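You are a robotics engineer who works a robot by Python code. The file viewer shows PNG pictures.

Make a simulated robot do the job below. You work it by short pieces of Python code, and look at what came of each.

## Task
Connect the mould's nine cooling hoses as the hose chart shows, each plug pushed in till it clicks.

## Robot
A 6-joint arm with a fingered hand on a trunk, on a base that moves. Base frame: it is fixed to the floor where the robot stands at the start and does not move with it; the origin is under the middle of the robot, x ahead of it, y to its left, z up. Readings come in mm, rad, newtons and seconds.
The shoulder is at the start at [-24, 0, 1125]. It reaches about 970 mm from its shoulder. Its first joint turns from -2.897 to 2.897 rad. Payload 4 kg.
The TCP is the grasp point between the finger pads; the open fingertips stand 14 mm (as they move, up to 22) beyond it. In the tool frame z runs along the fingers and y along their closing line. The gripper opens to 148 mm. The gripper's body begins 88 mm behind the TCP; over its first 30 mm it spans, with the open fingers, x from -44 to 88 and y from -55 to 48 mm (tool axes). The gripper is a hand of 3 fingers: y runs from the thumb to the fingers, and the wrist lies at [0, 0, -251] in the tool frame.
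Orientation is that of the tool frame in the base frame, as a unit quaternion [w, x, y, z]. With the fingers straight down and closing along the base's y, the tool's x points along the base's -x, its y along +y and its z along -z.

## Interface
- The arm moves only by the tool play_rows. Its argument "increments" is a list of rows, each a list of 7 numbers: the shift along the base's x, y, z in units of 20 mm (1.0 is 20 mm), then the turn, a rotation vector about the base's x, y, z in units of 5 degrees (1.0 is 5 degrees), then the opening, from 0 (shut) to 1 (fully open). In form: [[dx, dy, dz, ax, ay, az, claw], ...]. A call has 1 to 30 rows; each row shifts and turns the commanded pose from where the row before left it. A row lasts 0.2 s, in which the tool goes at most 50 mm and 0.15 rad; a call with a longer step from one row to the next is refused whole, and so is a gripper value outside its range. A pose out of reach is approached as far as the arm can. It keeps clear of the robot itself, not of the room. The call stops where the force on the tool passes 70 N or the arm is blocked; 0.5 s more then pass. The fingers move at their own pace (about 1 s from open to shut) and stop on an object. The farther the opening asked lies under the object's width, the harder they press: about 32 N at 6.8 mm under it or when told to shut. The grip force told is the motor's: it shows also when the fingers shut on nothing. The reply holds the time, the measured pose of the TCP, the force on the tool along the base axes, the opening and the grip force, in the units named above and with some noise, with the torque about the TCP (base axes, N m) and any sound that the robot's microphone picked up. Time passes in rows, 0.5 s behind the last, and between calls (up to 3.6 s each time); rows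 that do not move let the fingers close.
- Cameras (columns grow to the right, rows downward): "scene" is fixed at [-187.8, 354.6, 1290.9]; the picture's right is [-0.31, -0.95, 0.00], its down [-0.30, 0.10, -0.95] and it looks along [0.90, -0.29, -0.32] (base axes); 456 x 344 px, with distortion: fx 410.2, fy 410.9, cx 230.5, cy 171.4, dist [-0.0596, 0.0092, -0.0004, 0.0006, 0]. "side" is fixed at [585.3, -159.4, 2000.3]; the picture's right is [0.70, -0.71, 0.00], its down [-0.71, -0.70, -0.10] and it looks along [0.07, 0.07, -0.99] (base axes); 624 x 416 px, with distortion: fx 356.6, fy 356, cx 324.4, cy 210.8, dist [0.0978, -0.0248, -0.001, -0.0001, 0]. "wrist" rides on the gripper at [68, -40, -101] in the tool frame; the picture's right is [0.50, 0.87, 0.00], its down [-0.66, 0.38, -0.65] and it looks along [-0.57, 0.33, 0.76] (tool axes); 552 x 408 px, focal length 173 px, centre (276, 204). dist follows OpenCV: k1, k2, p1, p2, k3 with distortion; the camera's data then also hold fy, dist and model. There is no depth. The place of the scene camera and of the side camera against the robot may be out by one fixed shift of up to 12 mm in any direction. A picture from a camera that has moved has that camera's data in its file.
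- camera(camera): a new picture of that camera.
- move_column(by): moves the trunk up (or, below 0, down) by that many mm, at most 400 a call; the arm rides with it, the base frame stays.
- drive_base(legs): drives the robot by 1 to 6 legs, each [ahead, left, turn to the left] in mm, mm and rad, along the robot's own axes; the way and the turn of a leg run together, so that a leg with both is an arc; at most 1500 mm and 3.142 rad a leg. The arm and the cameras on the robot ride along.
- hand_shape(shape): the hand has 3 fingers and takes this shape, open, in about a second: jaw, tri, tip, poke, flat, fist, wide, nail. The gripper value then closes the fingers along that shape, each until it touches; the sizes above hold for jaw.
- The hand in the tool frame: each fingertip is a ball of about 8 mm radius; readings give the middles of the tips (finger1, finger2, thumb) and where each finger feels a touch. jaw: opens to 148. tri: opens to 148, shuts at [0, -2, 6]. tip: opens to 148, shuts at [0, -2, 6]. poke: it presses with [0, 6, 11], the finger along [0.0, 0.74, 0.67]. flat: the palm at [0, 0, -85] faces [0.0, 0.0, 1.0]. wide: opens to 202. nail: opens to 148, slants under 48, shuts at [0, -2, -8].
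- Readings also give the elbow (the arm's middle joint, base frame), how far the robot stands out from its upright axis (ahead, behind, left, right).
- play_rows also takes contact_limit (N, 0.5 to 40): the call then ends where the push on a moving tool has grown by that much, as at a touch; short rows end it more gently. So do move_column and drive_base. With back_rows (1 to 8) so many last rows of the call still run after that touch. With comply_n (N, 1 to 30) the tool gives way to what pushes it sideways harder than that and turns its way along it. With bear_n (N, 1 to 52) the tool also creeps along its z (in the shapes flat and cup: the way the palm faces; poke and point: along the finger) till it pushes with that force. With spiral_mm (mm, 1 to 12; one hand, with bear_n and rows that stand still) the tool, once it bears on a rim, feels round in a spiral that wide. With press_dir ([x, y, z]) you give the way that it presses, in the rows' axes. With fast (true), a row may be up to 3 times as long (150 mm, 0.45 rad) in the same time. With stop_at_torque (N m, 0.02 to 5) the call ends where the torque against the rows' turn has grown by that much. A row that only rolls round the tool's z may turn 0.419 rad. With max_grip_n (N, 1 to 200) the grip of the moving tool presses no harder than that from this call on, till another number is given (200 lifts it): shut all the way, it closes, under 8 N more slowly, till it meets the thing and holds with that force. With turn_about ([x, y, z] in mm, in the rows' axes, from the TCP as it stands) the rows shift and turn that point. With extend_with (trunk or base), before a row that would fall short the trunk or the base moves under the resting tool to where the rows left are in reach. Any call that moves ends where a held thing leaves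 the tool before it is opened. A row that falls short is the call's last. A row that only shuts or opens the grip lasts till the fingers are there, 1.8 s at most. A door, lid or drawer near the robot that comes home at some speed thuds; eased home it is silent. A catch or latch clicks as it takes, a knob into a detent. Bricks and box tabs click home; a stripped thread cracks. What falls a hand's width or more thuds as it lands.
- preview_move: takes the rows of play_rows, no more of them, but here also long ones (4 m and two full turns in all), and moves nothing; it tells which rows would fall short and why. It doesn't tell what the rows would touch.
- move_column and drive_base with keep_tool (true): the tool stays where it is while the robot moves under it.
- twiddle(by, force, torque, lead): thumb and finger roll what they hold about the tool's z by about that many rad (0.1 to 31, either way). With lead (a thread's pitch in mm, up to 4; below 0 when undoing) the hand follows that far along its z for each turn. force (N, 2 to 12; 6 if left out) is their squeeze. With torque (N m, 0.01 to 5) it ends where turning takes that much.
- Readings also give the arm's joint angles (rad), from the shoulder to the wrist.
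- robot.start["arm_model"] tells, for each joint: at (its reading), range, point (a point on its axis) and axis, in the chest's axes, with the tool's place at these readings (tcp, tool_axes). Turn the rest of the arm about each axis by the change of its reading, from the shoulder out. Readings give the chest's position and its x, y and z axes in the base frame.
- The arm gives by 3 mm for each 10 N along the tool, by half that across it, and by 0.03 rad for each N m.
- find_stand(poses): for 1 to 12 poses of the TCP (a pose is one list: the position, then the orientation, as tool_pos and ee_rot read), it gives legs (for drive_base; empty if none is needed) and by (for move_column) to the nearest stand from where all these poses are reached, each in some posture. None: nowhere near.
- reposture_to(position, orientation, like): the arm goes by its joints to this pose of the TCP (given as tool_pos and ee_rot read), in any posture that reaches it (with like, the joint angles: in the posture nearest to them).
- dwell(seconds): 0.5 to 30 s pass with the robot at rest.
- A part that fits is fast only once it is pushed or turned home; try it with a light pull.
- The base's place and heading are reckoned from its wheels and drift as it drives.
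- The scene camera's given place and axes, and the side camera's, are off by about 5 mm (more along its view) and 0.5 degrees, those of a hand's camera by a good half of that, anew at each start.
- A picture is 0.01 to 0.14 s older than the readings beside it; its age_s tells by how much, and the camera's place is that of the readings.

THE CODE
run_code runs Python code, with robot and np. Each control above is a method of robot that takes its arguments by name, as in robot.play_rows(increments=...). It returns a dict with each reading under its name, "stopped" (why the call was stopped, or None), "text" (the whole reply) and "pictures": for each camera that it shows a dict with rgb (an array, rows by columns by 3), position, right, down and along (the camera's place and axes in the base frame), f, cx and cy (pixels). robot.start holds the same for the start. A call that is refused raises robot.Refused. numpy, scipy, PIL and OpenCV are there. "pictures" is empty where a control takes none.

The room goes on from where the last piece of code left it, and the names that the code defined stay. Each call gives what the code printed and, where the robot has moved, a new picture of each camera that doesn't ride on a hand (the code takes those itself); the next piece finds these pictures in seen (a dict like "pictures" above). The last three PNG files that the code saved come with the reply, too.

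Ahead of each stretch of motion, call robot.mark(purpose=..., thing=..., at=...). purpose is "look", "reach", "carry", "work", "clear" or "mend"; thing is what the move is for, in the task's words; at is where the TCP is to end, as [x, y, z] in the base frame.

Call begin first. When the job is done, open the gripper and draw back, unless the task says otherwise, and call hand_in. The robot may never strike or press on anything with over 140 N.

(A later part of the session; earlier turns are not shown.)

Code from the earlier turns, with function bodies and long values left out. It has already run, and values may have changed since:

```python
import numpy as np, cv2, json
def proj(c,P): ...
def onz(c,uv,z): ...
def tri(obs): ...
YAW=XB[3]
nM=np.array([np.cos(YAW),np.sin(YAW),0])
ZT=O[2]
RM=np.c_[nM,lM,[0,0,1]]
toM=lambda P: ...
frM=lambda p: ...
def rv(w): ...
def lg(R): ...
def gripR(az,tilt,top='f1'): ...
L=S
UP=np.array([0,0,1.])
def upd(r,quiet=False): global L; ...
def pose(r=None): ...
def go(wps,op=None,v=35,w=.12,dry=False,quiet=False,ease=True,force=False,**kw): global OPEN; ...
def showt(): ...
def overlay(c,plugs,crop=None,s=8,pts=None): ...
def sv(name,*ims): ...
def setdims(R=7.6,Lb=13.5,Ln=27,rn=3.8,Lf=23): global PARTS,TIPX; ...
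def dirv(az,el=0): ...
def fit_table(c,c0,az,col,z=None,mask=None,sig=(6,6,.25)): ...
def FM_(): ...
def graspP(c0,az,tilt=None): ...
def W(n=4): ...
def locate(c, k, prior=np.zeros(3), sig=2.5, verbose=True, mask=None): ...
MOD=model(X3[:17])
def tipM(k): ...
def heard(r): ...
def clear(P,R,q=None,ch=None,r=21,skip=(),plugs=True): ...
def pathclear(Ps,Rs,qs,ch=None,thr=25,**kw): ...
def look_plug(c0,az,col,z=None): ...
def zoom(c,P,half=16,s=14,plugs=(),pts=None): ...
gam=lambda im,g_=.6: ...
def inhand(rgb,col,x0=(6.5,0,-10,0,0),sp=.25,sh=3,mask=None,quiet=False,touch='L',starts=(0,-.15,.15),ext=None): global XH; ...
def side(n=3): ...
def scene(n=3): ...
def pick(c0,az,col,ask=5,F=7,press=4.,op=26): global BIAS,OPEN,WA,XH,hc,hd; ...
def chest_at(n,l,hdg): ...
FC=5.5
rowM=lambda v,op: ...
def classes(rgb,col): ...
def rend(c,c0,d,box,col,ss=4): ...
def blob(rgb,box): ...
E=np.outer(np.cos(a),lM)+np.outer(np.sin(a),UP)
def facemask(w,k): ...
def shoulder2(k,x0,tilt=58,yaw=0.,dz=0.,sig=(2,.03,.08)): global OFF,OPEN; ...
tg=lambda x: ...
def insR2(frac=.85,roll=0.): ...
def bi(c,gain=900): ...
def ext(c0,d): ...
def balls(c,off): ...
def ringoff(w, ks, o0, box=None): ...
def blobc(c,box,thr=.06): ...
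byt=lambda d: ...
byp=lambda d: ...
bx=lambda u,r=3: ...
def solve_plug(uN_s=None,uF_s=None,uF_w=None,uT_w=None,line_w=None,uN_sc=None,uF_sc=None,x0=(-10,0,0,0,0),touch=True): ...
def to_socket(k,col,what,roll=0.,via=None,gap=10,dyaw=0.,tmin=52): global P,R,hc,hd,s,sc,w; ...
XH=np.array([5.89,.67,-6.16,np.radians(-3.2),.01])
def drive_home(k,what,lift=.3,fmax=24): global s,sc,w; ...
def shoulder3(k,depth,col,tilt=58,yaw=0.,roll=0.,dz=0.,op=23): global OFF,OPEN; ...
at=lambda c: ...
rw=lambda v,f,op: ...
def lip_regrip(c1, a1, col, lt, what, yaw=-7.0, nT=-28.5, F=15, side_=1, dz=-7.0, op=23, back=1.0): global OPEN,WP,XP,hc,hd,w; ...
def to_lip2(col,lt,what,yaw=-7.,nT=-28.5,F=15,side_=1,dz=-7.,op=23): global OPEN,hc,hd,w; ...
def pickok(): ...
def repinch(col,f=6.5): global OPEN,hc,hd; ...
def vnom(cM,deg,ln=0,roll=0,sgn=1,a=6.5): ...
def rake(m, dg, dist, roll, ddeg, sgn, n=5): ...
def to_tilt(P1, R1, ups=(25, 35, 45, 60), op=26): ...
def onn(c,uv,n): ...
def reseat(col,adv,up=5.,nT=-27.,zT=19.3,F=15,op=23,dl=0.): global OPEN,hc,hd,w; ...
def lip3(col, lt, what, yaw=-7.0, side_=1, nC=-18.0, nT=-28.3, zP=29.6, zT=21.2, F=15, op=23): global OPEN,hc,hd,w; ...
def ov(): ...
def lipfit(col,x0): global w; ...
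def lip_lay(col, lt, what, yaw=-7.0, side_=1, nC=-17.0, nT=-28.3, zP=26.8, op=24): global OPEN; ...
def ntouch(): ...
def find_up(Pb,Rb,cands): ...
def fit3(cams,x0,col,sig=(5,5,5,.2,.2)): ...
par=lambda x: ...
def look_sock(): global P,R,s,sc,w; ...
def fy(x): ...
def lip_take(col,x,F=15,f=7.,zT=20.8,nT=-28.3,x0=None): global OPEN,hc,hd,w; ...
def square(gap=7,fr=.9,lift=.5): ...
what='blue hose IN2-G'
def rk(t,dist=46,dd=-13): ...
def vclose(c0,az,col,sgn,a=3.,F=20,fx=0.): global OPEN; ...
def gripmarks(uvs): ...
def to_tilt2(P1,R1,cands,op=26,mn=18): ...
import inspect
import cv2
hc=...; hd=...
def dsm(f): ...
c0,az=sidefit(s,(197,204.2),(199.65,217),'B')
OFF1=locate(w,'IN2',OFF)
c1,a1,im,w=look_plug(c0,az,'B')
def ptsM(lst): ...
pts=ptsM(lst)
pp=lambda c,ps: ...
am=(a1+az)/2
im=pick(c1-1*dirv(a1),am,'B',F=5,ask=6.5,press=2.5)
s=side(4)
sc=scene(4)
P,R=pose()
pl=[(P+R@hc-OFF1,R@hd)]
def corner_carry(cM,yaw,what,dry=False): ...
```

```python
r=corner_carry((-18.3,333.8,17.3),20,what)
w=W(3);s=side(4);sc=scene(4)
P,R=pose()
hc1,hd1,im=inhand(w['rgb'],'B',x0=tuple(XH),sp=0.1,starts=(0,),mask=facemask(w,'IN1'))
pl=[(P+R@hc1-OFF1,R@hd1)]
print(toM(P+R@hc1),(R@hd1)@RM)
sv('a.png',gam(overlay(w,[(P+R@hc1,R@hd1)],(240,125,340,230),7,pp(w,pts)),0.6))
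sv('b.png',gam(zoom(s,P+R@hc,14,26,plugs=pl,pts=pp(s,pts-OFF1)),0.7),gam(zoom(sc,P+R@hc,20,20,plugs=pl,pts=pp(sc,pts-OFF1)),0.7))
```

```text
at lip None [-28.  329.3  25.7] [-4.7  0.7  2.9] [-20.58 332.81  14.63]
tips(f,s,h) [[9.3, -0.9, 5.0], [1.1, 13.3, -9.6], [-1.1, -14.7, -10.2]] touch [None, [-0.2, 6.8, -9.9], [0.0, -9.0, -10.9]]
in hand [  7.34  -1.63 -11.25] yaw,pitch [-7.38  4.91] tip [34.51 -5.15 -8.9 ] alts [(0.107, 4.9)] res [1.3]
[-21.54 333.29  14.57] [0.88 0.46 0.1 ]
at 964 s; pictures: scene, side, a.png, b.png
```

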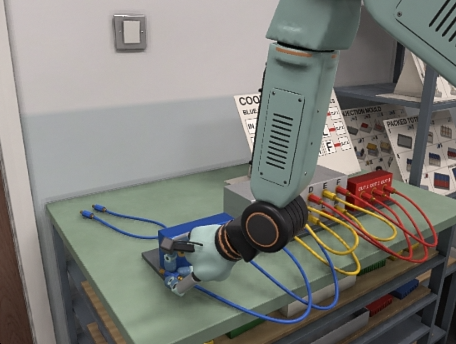

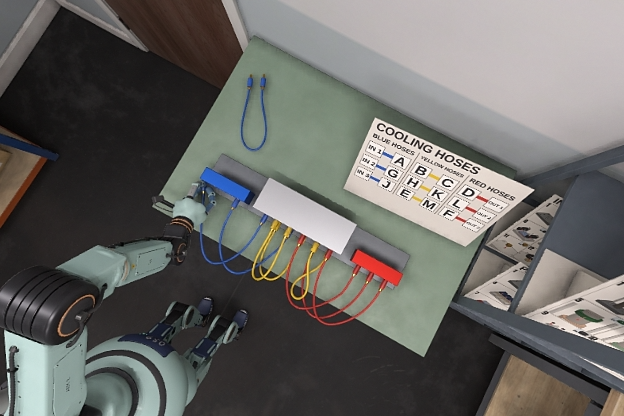

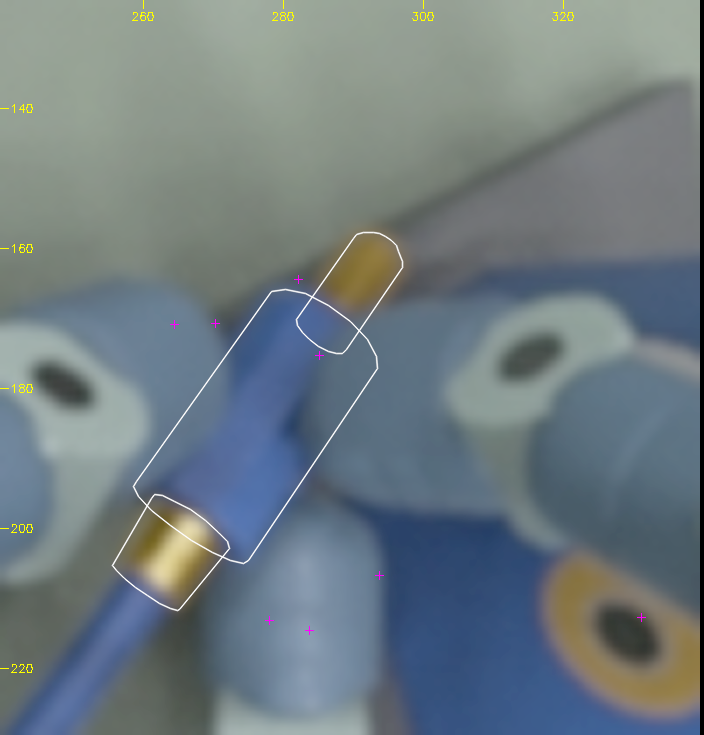

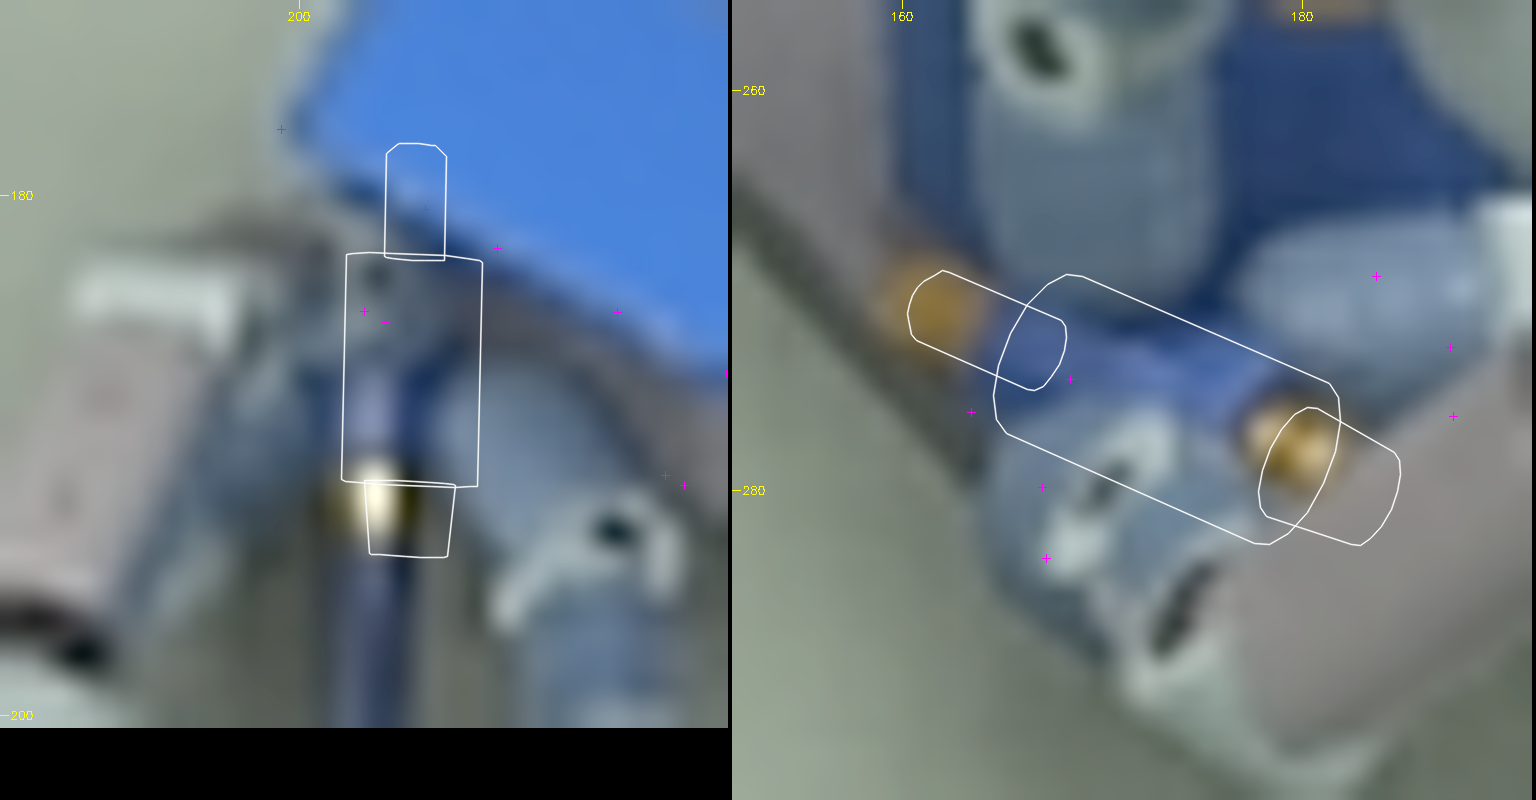

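```python
k='IN1'
OFFa=locate(w,'IN1',OFF1);print(OFFa);OFF=OFFa
P,R=pose()
cc,dd=P+R@hc1,R@hd1
uT=proj(w,cc+TIPX*dd)[0];uF=proj(w,cc-18*dd)[0];print(uT,uF)
t0=(cc+TIPX*dd-MOD[k]-OFF)@RM
hc2,hd2=solve_plug(uF_s=(202.9,191.7),uF_w=(263.3,203.3),uT_w=tuple(uT),uN_sc=(162.3,271),uF_sc=(179.8,277.8),x0=(t0[0],t0[1],t0[2],0.48,0.05),touch=False)
print('centre arm',toM(P+R@hc2),'model',toM(P+R@hc2-OFF),(R@hd2)@RM)
pl=[(P+R@hc2-OFF,R@hd2)]
sv('b.png',gam(overlay(w,[(P+R@hc2,R@hd2)],(240,135,340,230),6),0.6),gam(zoom(s,P+R@hc,12,24,plugs=pl,pts=pp(s,pts-OFF1)),0.7),gam(zoom(sc,P+R@hc,18,18,plugs=pl,pts=pp(sc,pts-OFF1)),0.7))
print(clear(P,R,r=14))
```

```text
rings [] off M [-3.57  2.4   0.87] res None dP [ 2.22 -1.47  3.72]
[-4.12  1.25  0.87]
[294.22 159.6 ] [263.63 203.67]
tip [  4.3  43.3 -28.2] yaw,pitch [25.5  3.1] res [-1.1  2.1  2.2 -2.4  1.1 -2.1  3.2  0.8  2.   1.4] sd [0.8 0.6 0.7]
in hand [ 6.2 -4.6 -7.2] [ 0.99 -0.1   0.04]
centre arm [-23.69 335.67  18.56] model [-20.12 333.27  17.69] [0.9  0.43 0.05]
{'mould': (np.float64(128.94183055325703), 16), 'blue': (np.float64(6.184499943100551), 3), 'red': (np.float64(444.2116038766161), 34), 'plate': (np.float64(3.90814112669805), 10), 'table': (np.float64(8.632992568382596), 21), 'wall': (np.float64(521.0863938858936), 3), 'shelf': (np.float64(765.6260553726893), 34), 'bench': (np.float64(849.9721088054116), 34), 'chart': (np.float64(398.9881671610622), 16), 'plugH': (np.float64(186.93342227433246), 16), 'plugOUT3': (np.float64(542.3024161950192), 34), 'plugG': (np.float64(141.82016154158134), 16), 'plugK': (np.float64(277.449684335737), 16), 'plugM': (np.float64(368.0364125123568), 19), 'plugF': (np.float64(362.7724302552122), 34), 'plugIN3': (np.float64(48.0517472747633), 16), 'plugB': (np.float64(188.5984387193462),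 19), 'plugJ': (np.float64(232.1606693894595), 16), 'plugC': (np.float64(232.130765449909), 19), 'plugL': (np.float64(322.77589170121655), 16), 'plugD': (np.float64(276.2169623616578), 19), 'plugOUT1': (np.float64(459.13759264165463), 34), 'plugE': (np.float64(320.64740397187876), 19), 'plugOUT2': (np.float64(500.4393518927814), 34)}
at 964 s; pictures: b.png
```

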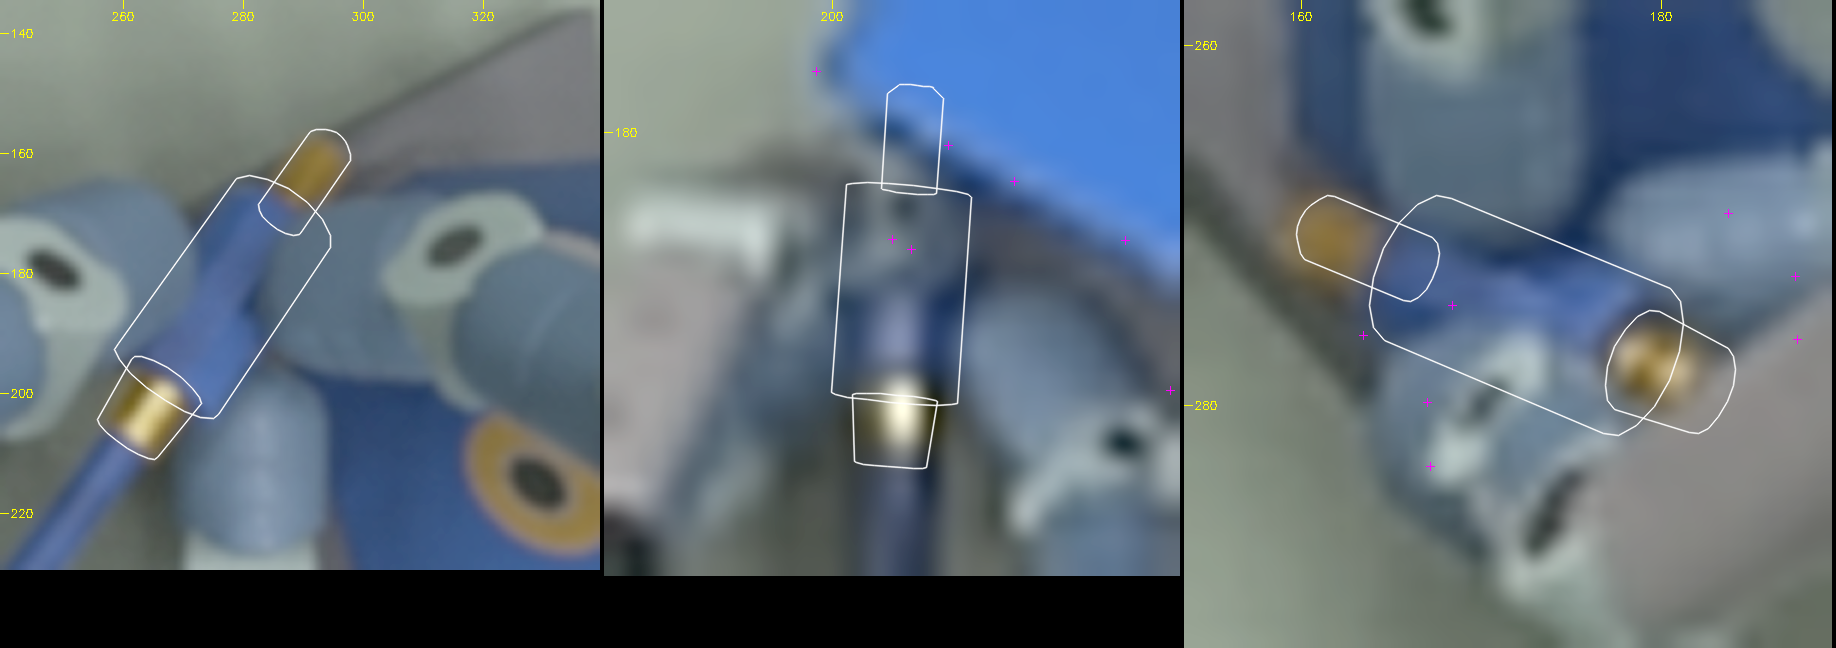

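```python
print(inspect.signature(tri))
def rayd(c,uv):
    a=onz(c,uv,ZT);b=onz(c,uv,ZT+50);return a,(b-a)/np.linalg.norm(b-a)
def tri2(obs):
    A=np.zeros((3,3));b=np.zeros(3)
    for c,uv in obs:
        a,d=rayd(c,uv);M_=np.eye(3)-np.outer(d,d);A+=M_;b+=M_@a
    x=np.linalg.solve(A,b);return x,[np.round(proj(c,x)[0]-np.array(uv),1) for c,uv in obs]
x,res=tri2([(s,(202.9,191.9)),(sc,(179.8,277.8))]);print(toM(x),res)
for z in (15,17,19): print(z,toM(onz(sc,(162.3,271),ZT+z)))
dsm(locate)
sv('a.png',gam(overlay(w,[],(300,185,380,290),8,proj(w,MOD['IN1']+OFF+11.2*E)),0.6))
```

```text
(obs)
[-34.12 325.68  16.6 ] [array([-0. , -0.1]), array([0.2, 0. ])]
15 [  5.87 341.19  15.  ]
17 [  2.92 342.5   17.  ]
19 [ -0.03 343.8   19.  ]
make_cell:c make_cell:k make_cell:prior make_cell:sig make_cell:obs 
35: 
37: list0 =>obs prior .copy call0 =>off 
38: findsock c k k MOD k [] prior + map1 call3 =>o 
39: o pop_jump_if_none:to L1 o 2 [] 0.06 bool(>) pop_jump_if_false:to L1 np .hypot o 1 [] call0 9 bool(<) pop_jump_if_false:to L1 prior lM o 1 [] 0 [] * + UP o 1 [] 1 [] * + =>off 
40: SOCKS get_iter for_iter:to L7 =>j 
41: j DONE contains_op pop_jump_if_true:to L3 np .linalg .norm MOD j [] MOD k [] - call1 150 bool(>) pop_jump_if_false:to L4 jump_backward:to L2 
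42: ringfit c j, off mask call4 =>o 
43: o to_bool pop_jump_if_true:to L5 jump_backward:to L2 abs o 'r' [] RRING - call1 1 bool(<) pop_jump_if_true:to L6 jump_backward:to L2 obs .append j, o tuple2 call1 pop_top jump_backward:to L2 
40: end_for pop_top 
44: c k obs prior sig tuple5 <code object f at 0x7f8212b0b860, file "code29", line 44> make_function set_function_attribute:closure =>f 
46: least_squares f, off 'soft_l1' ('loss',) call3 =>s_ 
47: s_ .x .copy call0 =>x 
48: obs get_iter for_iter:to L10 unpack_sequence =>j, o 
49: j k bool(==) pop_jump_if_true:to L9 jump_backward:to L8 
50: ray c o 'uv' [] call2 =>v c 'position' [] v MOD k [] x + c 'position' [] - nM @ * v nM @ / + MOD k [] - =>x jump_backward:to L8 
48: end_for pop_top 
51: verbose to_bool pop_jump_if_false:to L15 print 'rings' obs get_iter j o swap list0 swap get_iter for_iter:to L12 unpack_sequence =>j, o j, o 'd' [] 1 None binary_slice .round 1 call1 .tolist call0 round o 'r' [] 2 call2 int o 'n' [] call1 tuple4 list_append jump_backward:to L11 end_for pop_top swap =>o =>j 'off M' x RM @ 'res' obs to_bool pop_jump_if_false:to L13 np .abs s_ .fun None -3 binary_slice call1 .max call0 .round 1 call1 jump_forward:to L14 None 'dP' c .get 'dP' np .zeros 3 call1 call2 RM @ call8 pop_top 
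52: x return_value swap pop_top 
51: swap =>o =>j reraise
at 964 s; pictures: a.png
```

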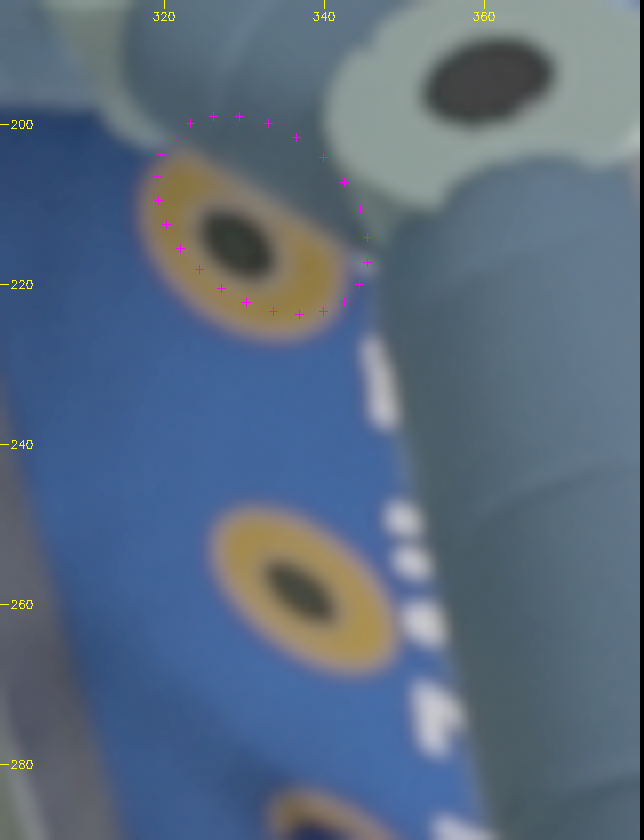

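```python
from scipy.optimize import least_squares
f=lambda o:np.r_[proj(w,MOD['IN1']+o)[0]-(329.3,215),proj(w,MOD['IN2']+o)[0]-(337.2,258.4),(o-OFF)/6]
o=least_squares(f,OFF);print(o.x@RM,o.fun.round(2))
OFFb=o.x
print('centre (model frame) from wrist',toM(P+R@hc1-OFFb))
print(toM(P),FM_(),L.get('touch'))
print(toM(MOD['IN1']),toM(MOD['IN2']),toM(MOD['IN3']))
```

```text
[-6.86  1.2   0.59] [ 0.07  0.08 -0.03 -0.15 -0.47 -0.35 -0.05]
centre (model frame) from wrist [-14.68 332.09  13.98]
[-28.04 329.27  25.73] [-4.7  0.7  2.9] [None, [-10.1, 2.0, 6.2], [-2.7, -12.0, 7.0]]
[  0.33 301.8   47.34] [  0.33 256.56  47.34] [  0.33 211.31  47.34]
at 964 s; pictures: none, as the robot has not moved
```

```python
P,R=pose()
robot.mark(purpose='reach',thing=what+', firm grip on the plug at the plate\'s corner',at=list(map(float,P+RM@np.array([-7,-3,-4.]))))
OPEN=23/148
r=upd(robot.play_rows(increments=[rowM([-1.2,0,0.5],OPEN),rowM([-6.3,-2.6,0.5],OPEN)]),True)
print('open',toM(pose()[0]).round(1),FM_().round(1));showt()
w=W(3);s=side(4);sc=scene(4)
OFF=RM@np.array([-5.3,1.2,0.7])
x,e,i2=lipfit('B',[-20,333.3,np.radians(25)])
pl=[]
sv('a.png',i2,gam(overlay(w,[],(300,175,380,280),6,np.vstack([proj(w,MOD[j]+OFF+11.2*E) for j in('IN1','IN2')])),0.6))
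sv('b.png',gam(zoom(s,P+R@hc,12,24,pts=pp(s,pts-OFF1)),0.7),gam(zoom(sc,P+R@hc,18,18,pts=pp(sc,pts-OFF1)),0.7))
```

```text
open [-32.8 327.9  27. ] [-0.1 -0.4  0.7]
tips(f,s,h) [[12.7, -0.2, 8.3], [-1.3, 17.1, -10.4], [-1.5, -17.7, -11.2]] touch []
on lip: centre [-26.8 322.4  11.2] yaw,pitch [44.7 61.5] [0.903, 0.957, 0.986]
at 965 s; pictures: scene, side, a.png, b.png
```

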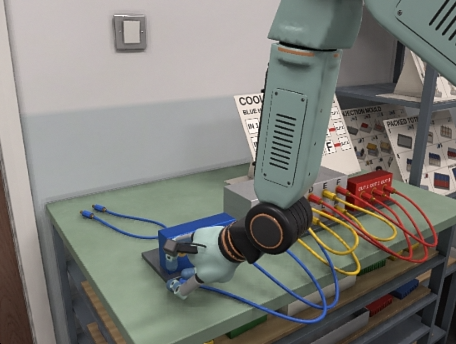

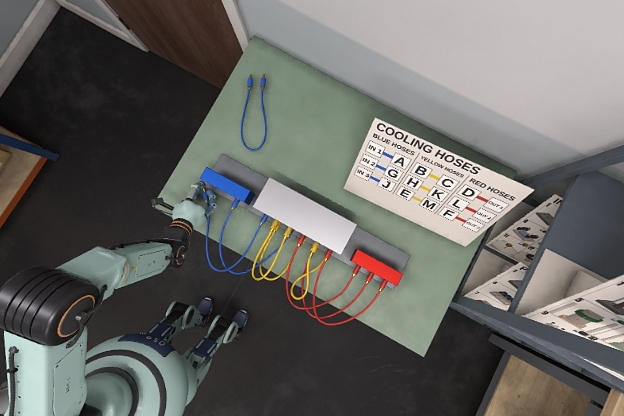

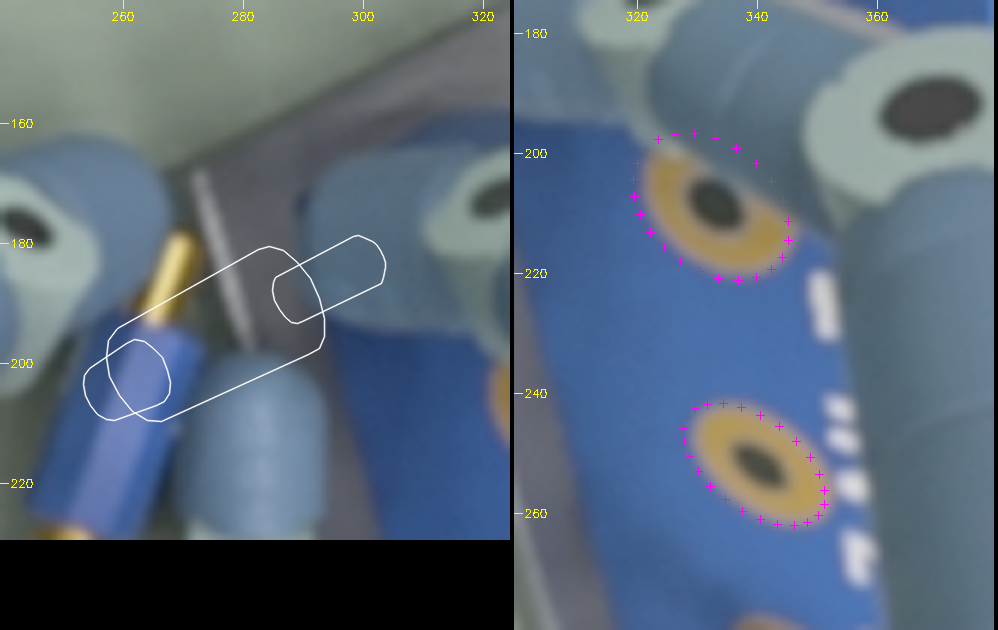

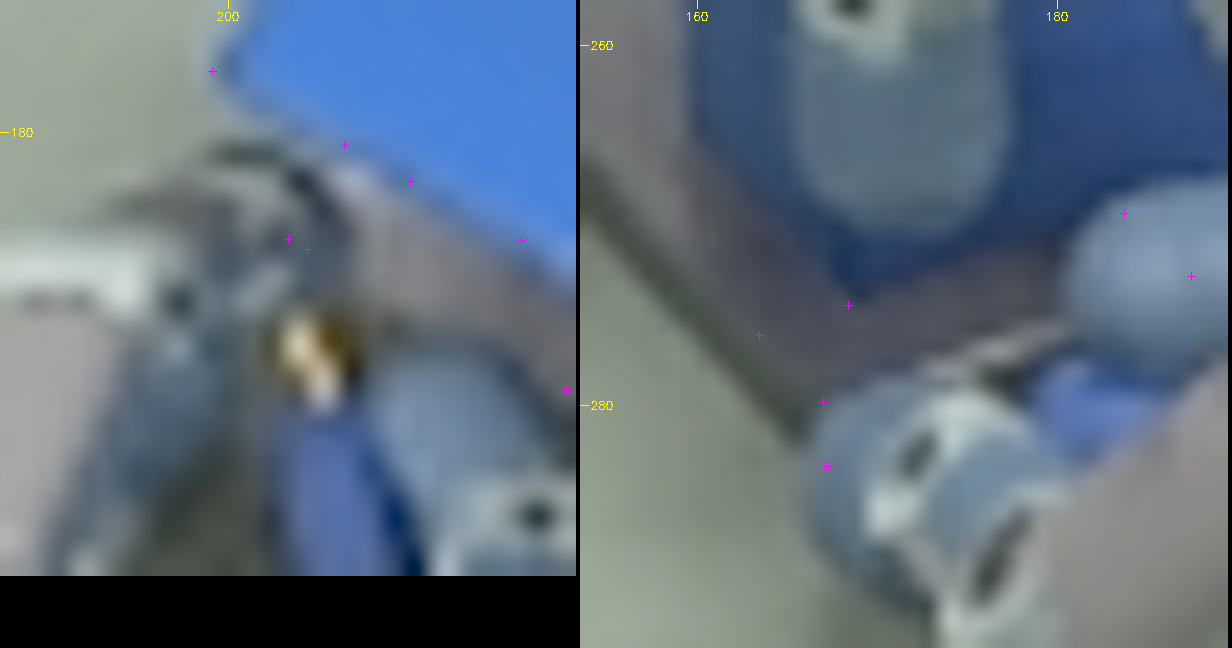

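```python
dsm(fit_table)
cg=frM(np.array([-46,313,7.6]));ag=YAW+np.radians(45)
c1,a1,im,w=look_plug(cg,ag,'B')
s=side(4)
sv('a.png',im,gam(zoom(s,c1,14,20,plugs=[(c1-OFF*np.array([1,1,0]),dirv(a1))]),0.7))
sv('b.png',cv2.resize(w['rgb'],None,fx=2,fy=2,interpolation=cv2.INTER_CUBIC))
showt()
```

```text
make_cell:z 
2: 
3: z pop_jump_if_not_none:to L1 ZT RP + jump_forward:to L2 z =>z 
4: z tuple1 <code object <lambda> at 0x7f82115b8ae0, file "code22", line 4> make_function set_function_attribute:closure =>par 
5: fitplug c, par c0 0 [] c0 1 [] az list3 col, sig list0 (0.3, 0.3, 0.015) list_extend mask call7 unpack_sequence =>x, e 
6: par x call1 0 [] x 2 [] e tuple3 return_value
wrist fit M [-44.49 317.12   7.6 ] dir 39.7 moved [1.5 4.1 0. ] err 0.211 dP [ 0.4  -3.16  2.22]
tips(f,s,h) [[12.7, -0.2, 8.3], [-1.3, 17.1, -10.4], [-1.5, -17.7, -11.2]] touch []
at 965 s; pictures: a.png, b.png
```

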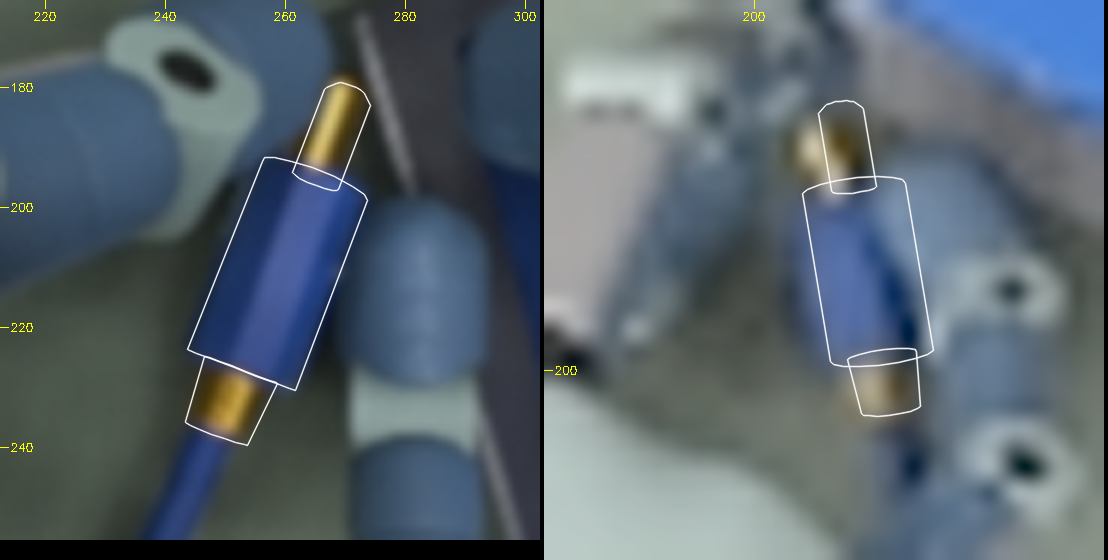

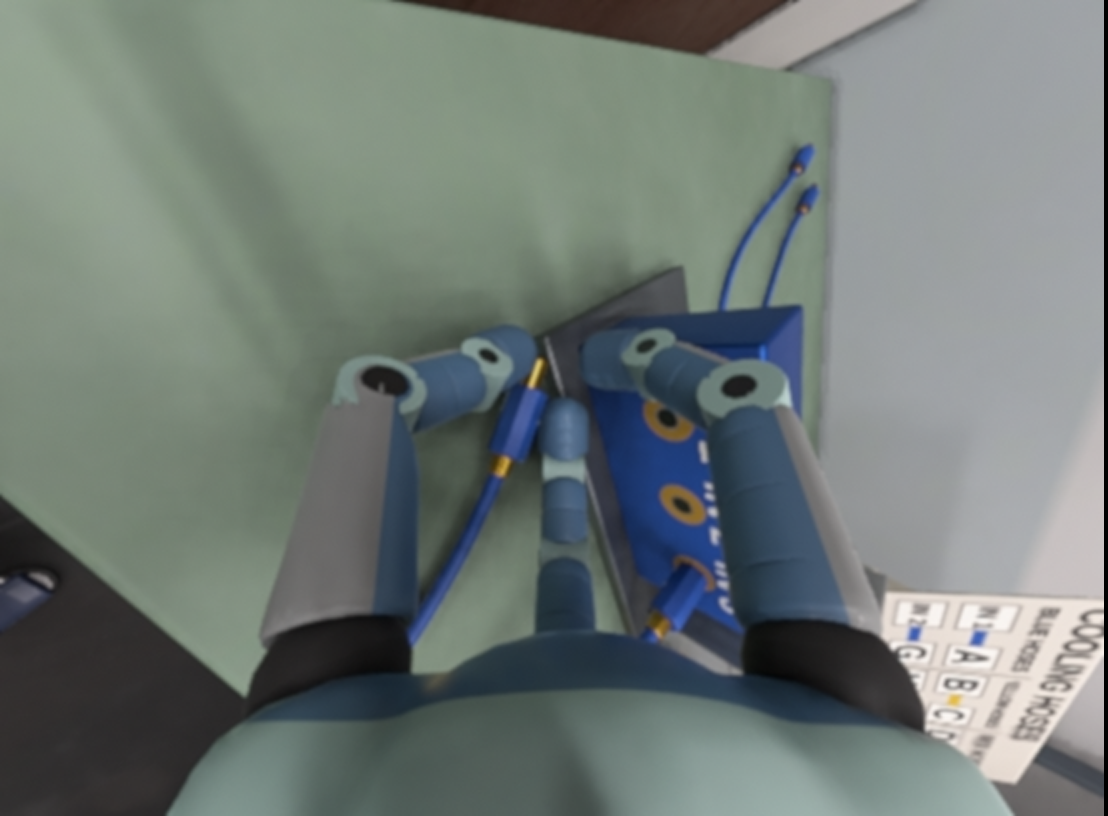

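```python
cg=c1-1.0*dirv(a1)
Pg,Rg=graspP(cg,a1)
P,R=pose()
print(toM(P),toM(Pg))
robot.mark(purpose='mend',thing=what+', plug that slid off the plate',at=list(map(float,Pg)))
wp=[(P+RM@np.array([-5,-3,3.]),rv(lg(Rg@R.T)*0.3)@R),(Pg+RM@np.array([2,1,10.]),Rg)]
Ps,Rs,qs=go(wp,v=12,dry=True);pathclear(Ps,Rs,qs,r=21,thr=8)
def pick2(wp,c0,az,col,ask=6.5,F=5,press=3.0,op=26):
    global OPEN,hc,hd,WA
    Pg,Rg=graspP(c0,az)
    r=go(wp,op=op/148,v=12,quiet=True)
    r=go([(Pg+2*UP,Rg),(Pg-8*UP,Rg)],v=4,ease=False,contact_limit=5,quiet=True)
    print('down: TCP-Pg',((pose()[0]-Pg)@RM).round(1),'F',FM_().round(1));showt()
    OPEN=ask/148
    rows=[[0,0,-press/40,0,0,0,OPEN]]*2+[[0,0,0,0,0,0,OPEN]]*4
    r=upd(robot.play_rows(increments=rows,max_grip_n=F),True);print('grip',r['gripper_force'],r['grip_width'],FM_().round(1),r['stopped'],'tcp z %.1f'%toM(pose()[0])[2]);showt()
    WA=W(4)
    hc,hd,im=inhand(WA['rgb'],col,x0=(FC+2,0,-10.5,0,0),sp=0.008)
    return im
im=pick2(wp,cg,a1,'B',ask=6.5,F=5,press=4.0)
sv('a.png',im)
```

```text
[-32.75 327.88  27.03] [-49.49 312.97  18.2 ]
rows 5 ikerr 0.0000 margin 0.41 maxstep 0.19 minJ6 0.76 qend [ 0.22  0.79  2.09 -0.89 -0.76  1.25]
clear {'blue': (6.9, 'sph3', 'row0'), 'plate': (6.6, 'sph10', 'row0'), 'table': (7.1, 'sph21', 'row0')}
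STOPPED stopped in row 5: the force on the tool changed by as much as was asked; the commanded pose now lies on the row's line, as far along as the tool got
down: TCP-Pg [-0.2 -1.5  2.4] F [ 0.3 -0.2  1.7]
tips(f,s,h) [[18.2, -0.2, 12.0], [-1.9, 18.1, -11.9], [-2.6, -17.6, -10.7]] touch [None, None, [1.1, -16.3, -20.9]]
grip 4.7 13.1 [-0.2  0.7  3.8] None tcp z 17.5
tips(f,s,h) [[8.9, 0.4, 4.9], [-0.0, 17.2, -8.7], [0.3, -11.7, -8.3]] touch [[13.9, 1.8, -1.7], [-0.1, 10.8, -10.2], [1.0, -7.7, -10.7]]
in hand [  7.22   0.98 -10.36] yaw,pitch [-3.14  0.77] tip [ 34.67  -0.52 -10.  ] alts [(0.184, 0.8)] res [-0.59 -2.17]
at 970 s; pictures: scene, side, a.png
```

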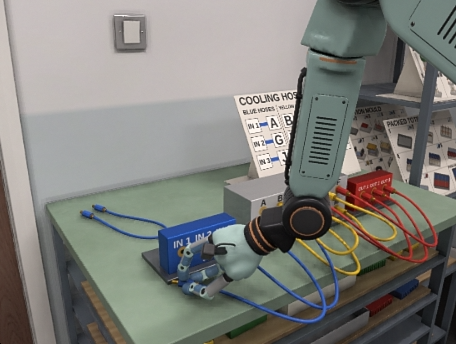

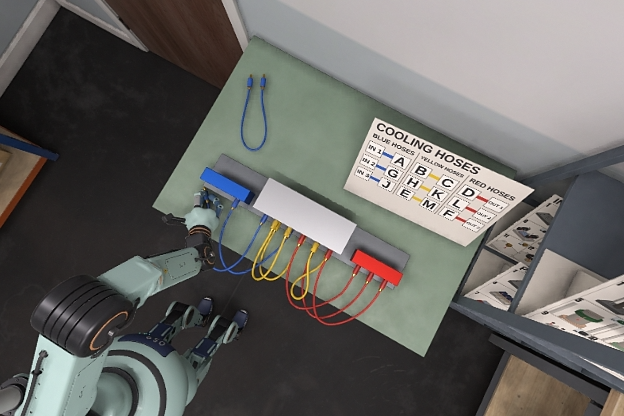

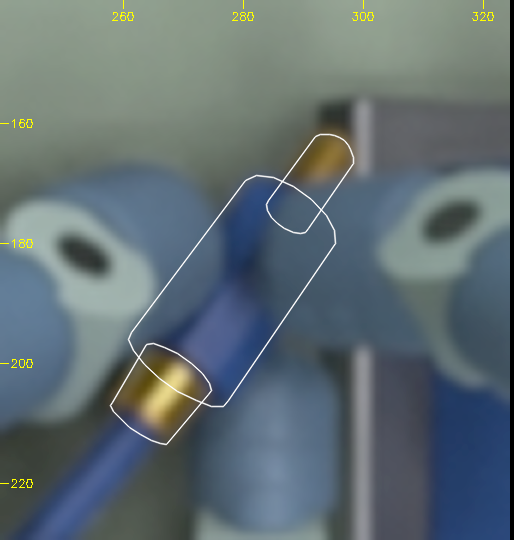

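```python
k='IN2'
OFF=RM@np.array([-4.3,1.2,0.8])
def direct_plan(k,yaw=-5,tilt=48,gap=8,dz=0.0,roll=0.0):
    P,R=pose()
    R2=rv(nM*np.radians(roll))@gripR(YAW+np.radians(yaw),np.radians(tilt))
    P2=MOD[k]+OFF-gap*nM+dz*UP-R2@(hc+TIPX*hd)
    d=(P2-P)@RM
    Rf=lambda f:rv(lg(R2@R.T)*f)@R
    wp=[(P+RM@np.array([-1,-0.5,7.]),Rf(0.03)),(P+RM@np.array([min(0,d[0])-4,d[1]*0.45,d[2]*0.6]),Rf(0.5)),(P2+RM@np.array([-3,d[1]*-0.1,-1.5]),Rf(0.93)),(P2,R2)]
    return wp
wp=direct_plan(k)
Ps,Rs,qs=go(wp,v=11,w=0.11,dry=True,ease=False);pathclear(Ps,Rs,qs,r=14,thr=15)
print([toM(p+r_@(hc+TIPX*hd)).round(0).tolist() for p,r_ in zip(Ps,Rs)])
print([toM(p).round(0).tolist() for p,r_ in zip(Ps,Rs)])
dsm(inhand);dsm(drive_home)
```

```text
rows 8 ikerr 0.0000 margin 0.31 maxstep 0.16 minJ6 0.67 qend [ 0.    0.66  2.23  0.3  -0.67  0.98]
clear {'table': (0.6, 'sph11', 'row0')}
[[-23.0, 335.0, 7.0], [-23.0, 332.0, 17.0], [-22.0, 324.0, 22.0], [-22.0, 313.0, 27.0], [-21.0, 302.0, 31.0], [-20.0, 292.0, 36.0], [-18.0, 281.0, 41.0], [-16.0, 270.0, 45.0], [-12.0, 258.0, 48.0]]
[[-50.0, 313.0, 18.0], [-51.0, 311.0, 27.0], [-52.0, 306.0, 33.0], [-53.0, 298.0, 37.0], [-53.0, 290.0, 42.0], [-53.0, 283.0, 47.0], [-52.0, 276.0, 52.0], [-50.0, 269.0, 56.0], [-46.0, 260.0, 59.0]]
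make_cell:ext make_cell:t 
2: 
4: mkcam rgb np .zeros 3 call1 np .eye 3 call1 call3 =>c isinstance touch str call2 to_bool pop_jump_if_false:to L1 L .get 'touch' call1 jump_forward:to L2 touch copy to_bool pop_jump_if_true:to L3 pop_top None list1 3 * =>T_ 
5: T_ get_iter t swap list0 swap get_iter for_iter:to L7 =>t isinstance t list tuple np .ndarray tuple3 call2 to_bool pop_jump_if_false:to L5 gco t call1 jump_forward:to L6 None list_append jump_backward:to L4 end_for pop_top swap =>t =>t 
6: ext t tuple2 <code object ex at 0x557e65f73980, file "code74", line 6> make_function set_function_attribute:closure =>ex 
13: fmask rgb, col call2 mask pop_jump_if_not_none:to L8 1 jump_forward:to L9 mask * =>M list0 =>out 
14: sp 0.06 bool(>) pop_jump_if_false:to L10 starts jump_forward:to L11 (0,) get_iter for_iter:to L13 =>dp 
15: np .array x0 float call2 0 0 0 -0.7 dp * dp list5 + =>xs 
16: fitplug c parh xs col 5 3 sh 0.25 sp list5 list0 (0.3, 0.3, 0.3, 0.015, 0.015) list_extend M, ex call8 unpack_sequence =>x =>e out .append e ex x call1 2 ** .sum call0 0.0005 * + x tuple2 call1 pop_top jump_backward:to L12 
14: end_for pop_top 
17: out .sort <code object <lambda> at 0x7f8211388810, file "code74", line 17> make_function ('key',) call1 pop_top out 0 [] unpack_sequence =>e =>x x =>XH parh x call1 unpack_sequence =>c0 =>d 
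18: quiet to_bool pop_jump_if_true:to L16 print 'in hand' x None 3 binary_slice 'yaw,pitch' np .degrees x 3 None binary_slice call1 'tip' gco c0 TIPX d * + call1 'alts' out get_iter o swap list0 swap get_iter for_iter:to L15 =>o round float o 0 [] call1 3 call2 round float np .degrees o 1 [] 4 [] call1 call1 1 call2 tuple2 list_append jump_backward:to L14 end_for pop_top swap =>o 'res' ex x call1 1 None binary_slice call10 pop_top 
19: c0 d gam overlay c c0 d tuple2 list1 (240, 140, 325, 230) 6 call4 0.75 call2 tuple3 return_value swap pop_top 
5: swap =>t reraise swap pop_top 
18: swap =>o reraise
make_cell:P make_cell:S_ make_cell:tip 
2: 
4: pose call0 unpack_sequence =>P =>R tipM k call1 =>t, R hd @ RM @ =>ax 
5: robot .mark 'work' what ', plug into ' + k + list map float P RM np .array 13.7 t 0 [] - t 1 [] unary_negative t 2 [] unary_negative list3 call1 @ + call2 call1 ('purpose', 'thing', 'at') call3 pop_top 
6: np .array 0 t 1 [] unary_negative t 2 [] unary_negative lift + list3 call1 =>c P tuple1 <code object <lambda> at 0x7f82112d31b0, file "code261", line 6> make_function set_function_attribute:closure =>M_ 
8: np .cross R hd @ nM call2 =>a_ rv a_ 0.8 * call1 =>Q, Q R @ =>R1 hc TIPX hd * + =>tip MOD k [] OFF + lift UP * + =>S_ 
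9: S_ tip tuple2 <code object <lambda> at 0x7f821127e630, file "code261", line 9> make_function set_function_attribute:closure =>at 
10: at min -4 t 0 [] 3 + call2 rv a_ 0.5 * call1 R @ call2 at 1.5 R1 call2 at 12 R1 call2 list3 =>wp 
11: go wp 3 0.05 False 7 True ('v', 'w', 'ease', 'contact_limit', 'quiet') call6 =>r FM_ call0 =>F print 'in' tipM k call1 .round 1 call1 F .round 1 call1 heard r call1 r 'gripper_force' [] call5 pop_top bool heard r call1 call1 =>snap 
12: snap to_bool pop_jump_if_true:to L1 tipM k call1 0 [] 2.8 bool(<) pop_jump_if_false:to L1 print 'RIM' call1 pop_top jump_forward:to L8 
14: range 6 call1 get_iter for_iter:to L7 =>i 
15: snap to_bool pop_jump_if_true:to L3 F 0 [] fmax unary_negative bool(<) pop_jump_if_true:to L3 tipM k call1 0 [] 19 bool(>) pop_jump_if_false:to L4 pop_top jump_forward:to L8 
16: float np .clip 13.5 tipM k call1 0 [] - 3.5 8 call3 call1 =>st 
17: rel st np .clip 0.35 F 1 [] * -1.2 1.2 call3 np .clip 0.3 F 2 [] * -1 1 call3 list3 st 4.5 bool(>) pop_jump_if_false:to L5 2 jump_forward:to L6 1 True ('quiet',) call3 =>r FM_ call0 =>F print i tipM k call1 .round 1 call1 F .round 1 call1 heard r call1 r 'gripper_force' [] call5 pop_top bool heard r call1 call1 =>snap jump_backward:to L2 
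14: end_for pop_top 
18: showt call0 pop_top W 2 call1 =>w scene 3 call1 =>sc side 2 call1 =>s pose call0 unpack_sequence =>P =>R P R hc @ + OFF - R hd @ tuple2 list1 =>pl 
19: sv 'b.png' gam overlay w list0 (255, 145, 325, 220) 8 proj w MOD k [] OFF + 11 E * + call2 call5 0.6 call2 gam zoom sc MOD k [] 18 nM * - 12 24 call4 0.6 call2 gam zoom s MOD k [] 18 nM * - 12 24 pl ('plugs',) call5 0.7 call2 call4 pop_top 
20: snap return_value
at 970 s; pictures: none, as the robot has not moved
```

```python
robot.mark(purpose='carry',thing=what+', plug to IN2',at=list(map(float,wp[-1][0])))
r=go(wp,v=11,w=0.11,quiet=True,ease=False)
print(r['stopped'],FM_(),r['grip_width'],r['gripper_force'],heard(r));showt()
w=W(3);s=side(3);sc=scene(3)
OFF=locate(w,k,OFF)
hc,hd,im=inhand(w['rgb'],'B',x0=tuple(XH),sp=0.15,starts=(0,0.12),mask=facemask(w,'IN1'))
print(tipM(k),(pose()[1]@hd)@RM)
ov()
```

```text
None [ 0.44  0.07 -0.1 ] 12.9 2.8 []
tips(f,s,h) [[10.0, 0.8, 5.5], [-0.1, 16.0, -10.3], [-0.0, -12.3, -9.2]] touch [[15.3, 0.2, -1.5], [0.5, 9.9, -10.8], [1.1, -6.7, -9.3]]
rings [('IN1', [2.4, 0.9], np.float64(10.66), 45), ('IN2', [2.1, 1.1], np.float64(10.61), 22)] off M [-4.77  2.49  1.63] res 0.3 dP [-1.04 -0.    0.51]
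in hand [  8.26   2.32 -10.44] yaw,pitch [ 2.05 14.29] tip [34.89  3.27 -3.65] alts [(0.162, 14.3), (0.166, 13.8)] res [1.31 0.63]
[-6.54 -3.76  3.79] [ 0.97 -0.12  0.21]
at 972 s; pictures: scene, side, b.png
```

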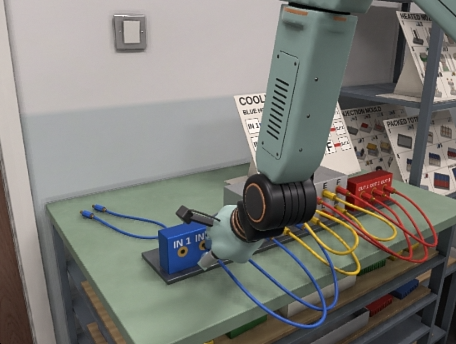

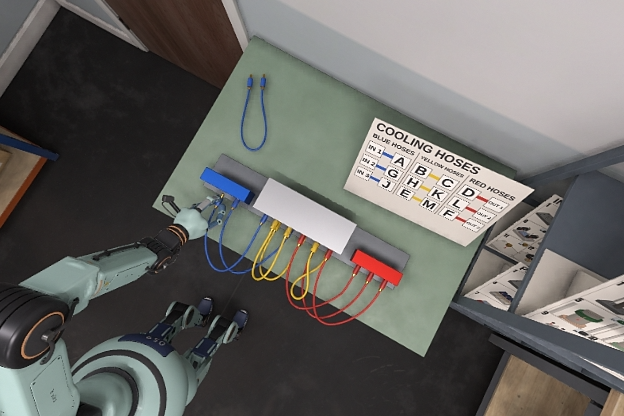

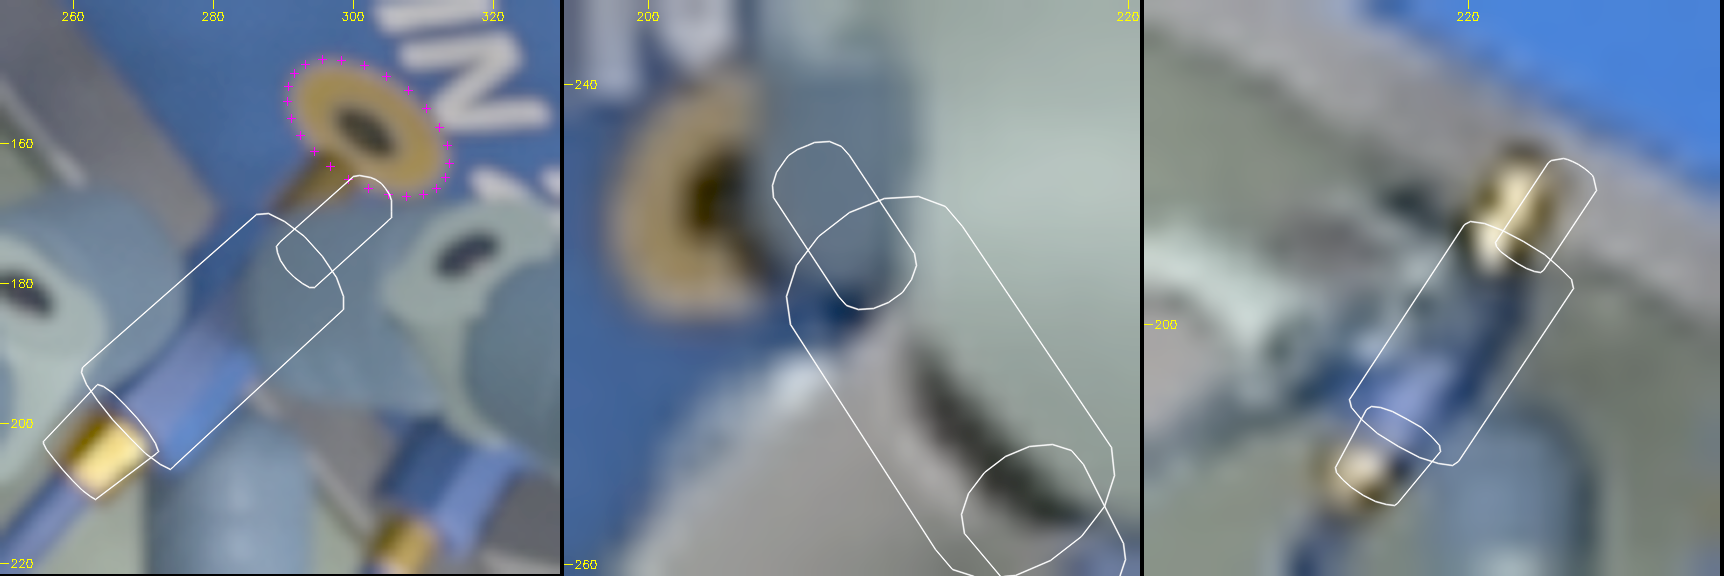

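```python
hc,hd=solve_plug(uN_s=(221.96,195.0),uF_s=(215.4,206.0),uF_w=(264.3,203.6),uT_w=(297.8,163.3),x0=(-6,0,0,0,0.15))
P,R=pose()
pl=[(P+R@hc-OFF,R@hd)]
sv('a.png',gam(overlay(w,[],(250,145,320,220),12),0.55),gam(overlay(w,[(P+R@hc,R@hd)],(250,145,320,220),12),0.55))
ov()
```

```text
tip [-7.4  1.4  1.3] yaw,pitch [-0.8  6.4] res [ 0.6  0.   1.6 -0.   0.2  0.9  0.1  0.1 -0.2  2.4  0. ] sd [0.4 0.6 0.7]
in hand [  6.5   0.3 -10.2] [ 0.99 -0.07  0.15]
at 972 s; pictures: a.png, b.png
```

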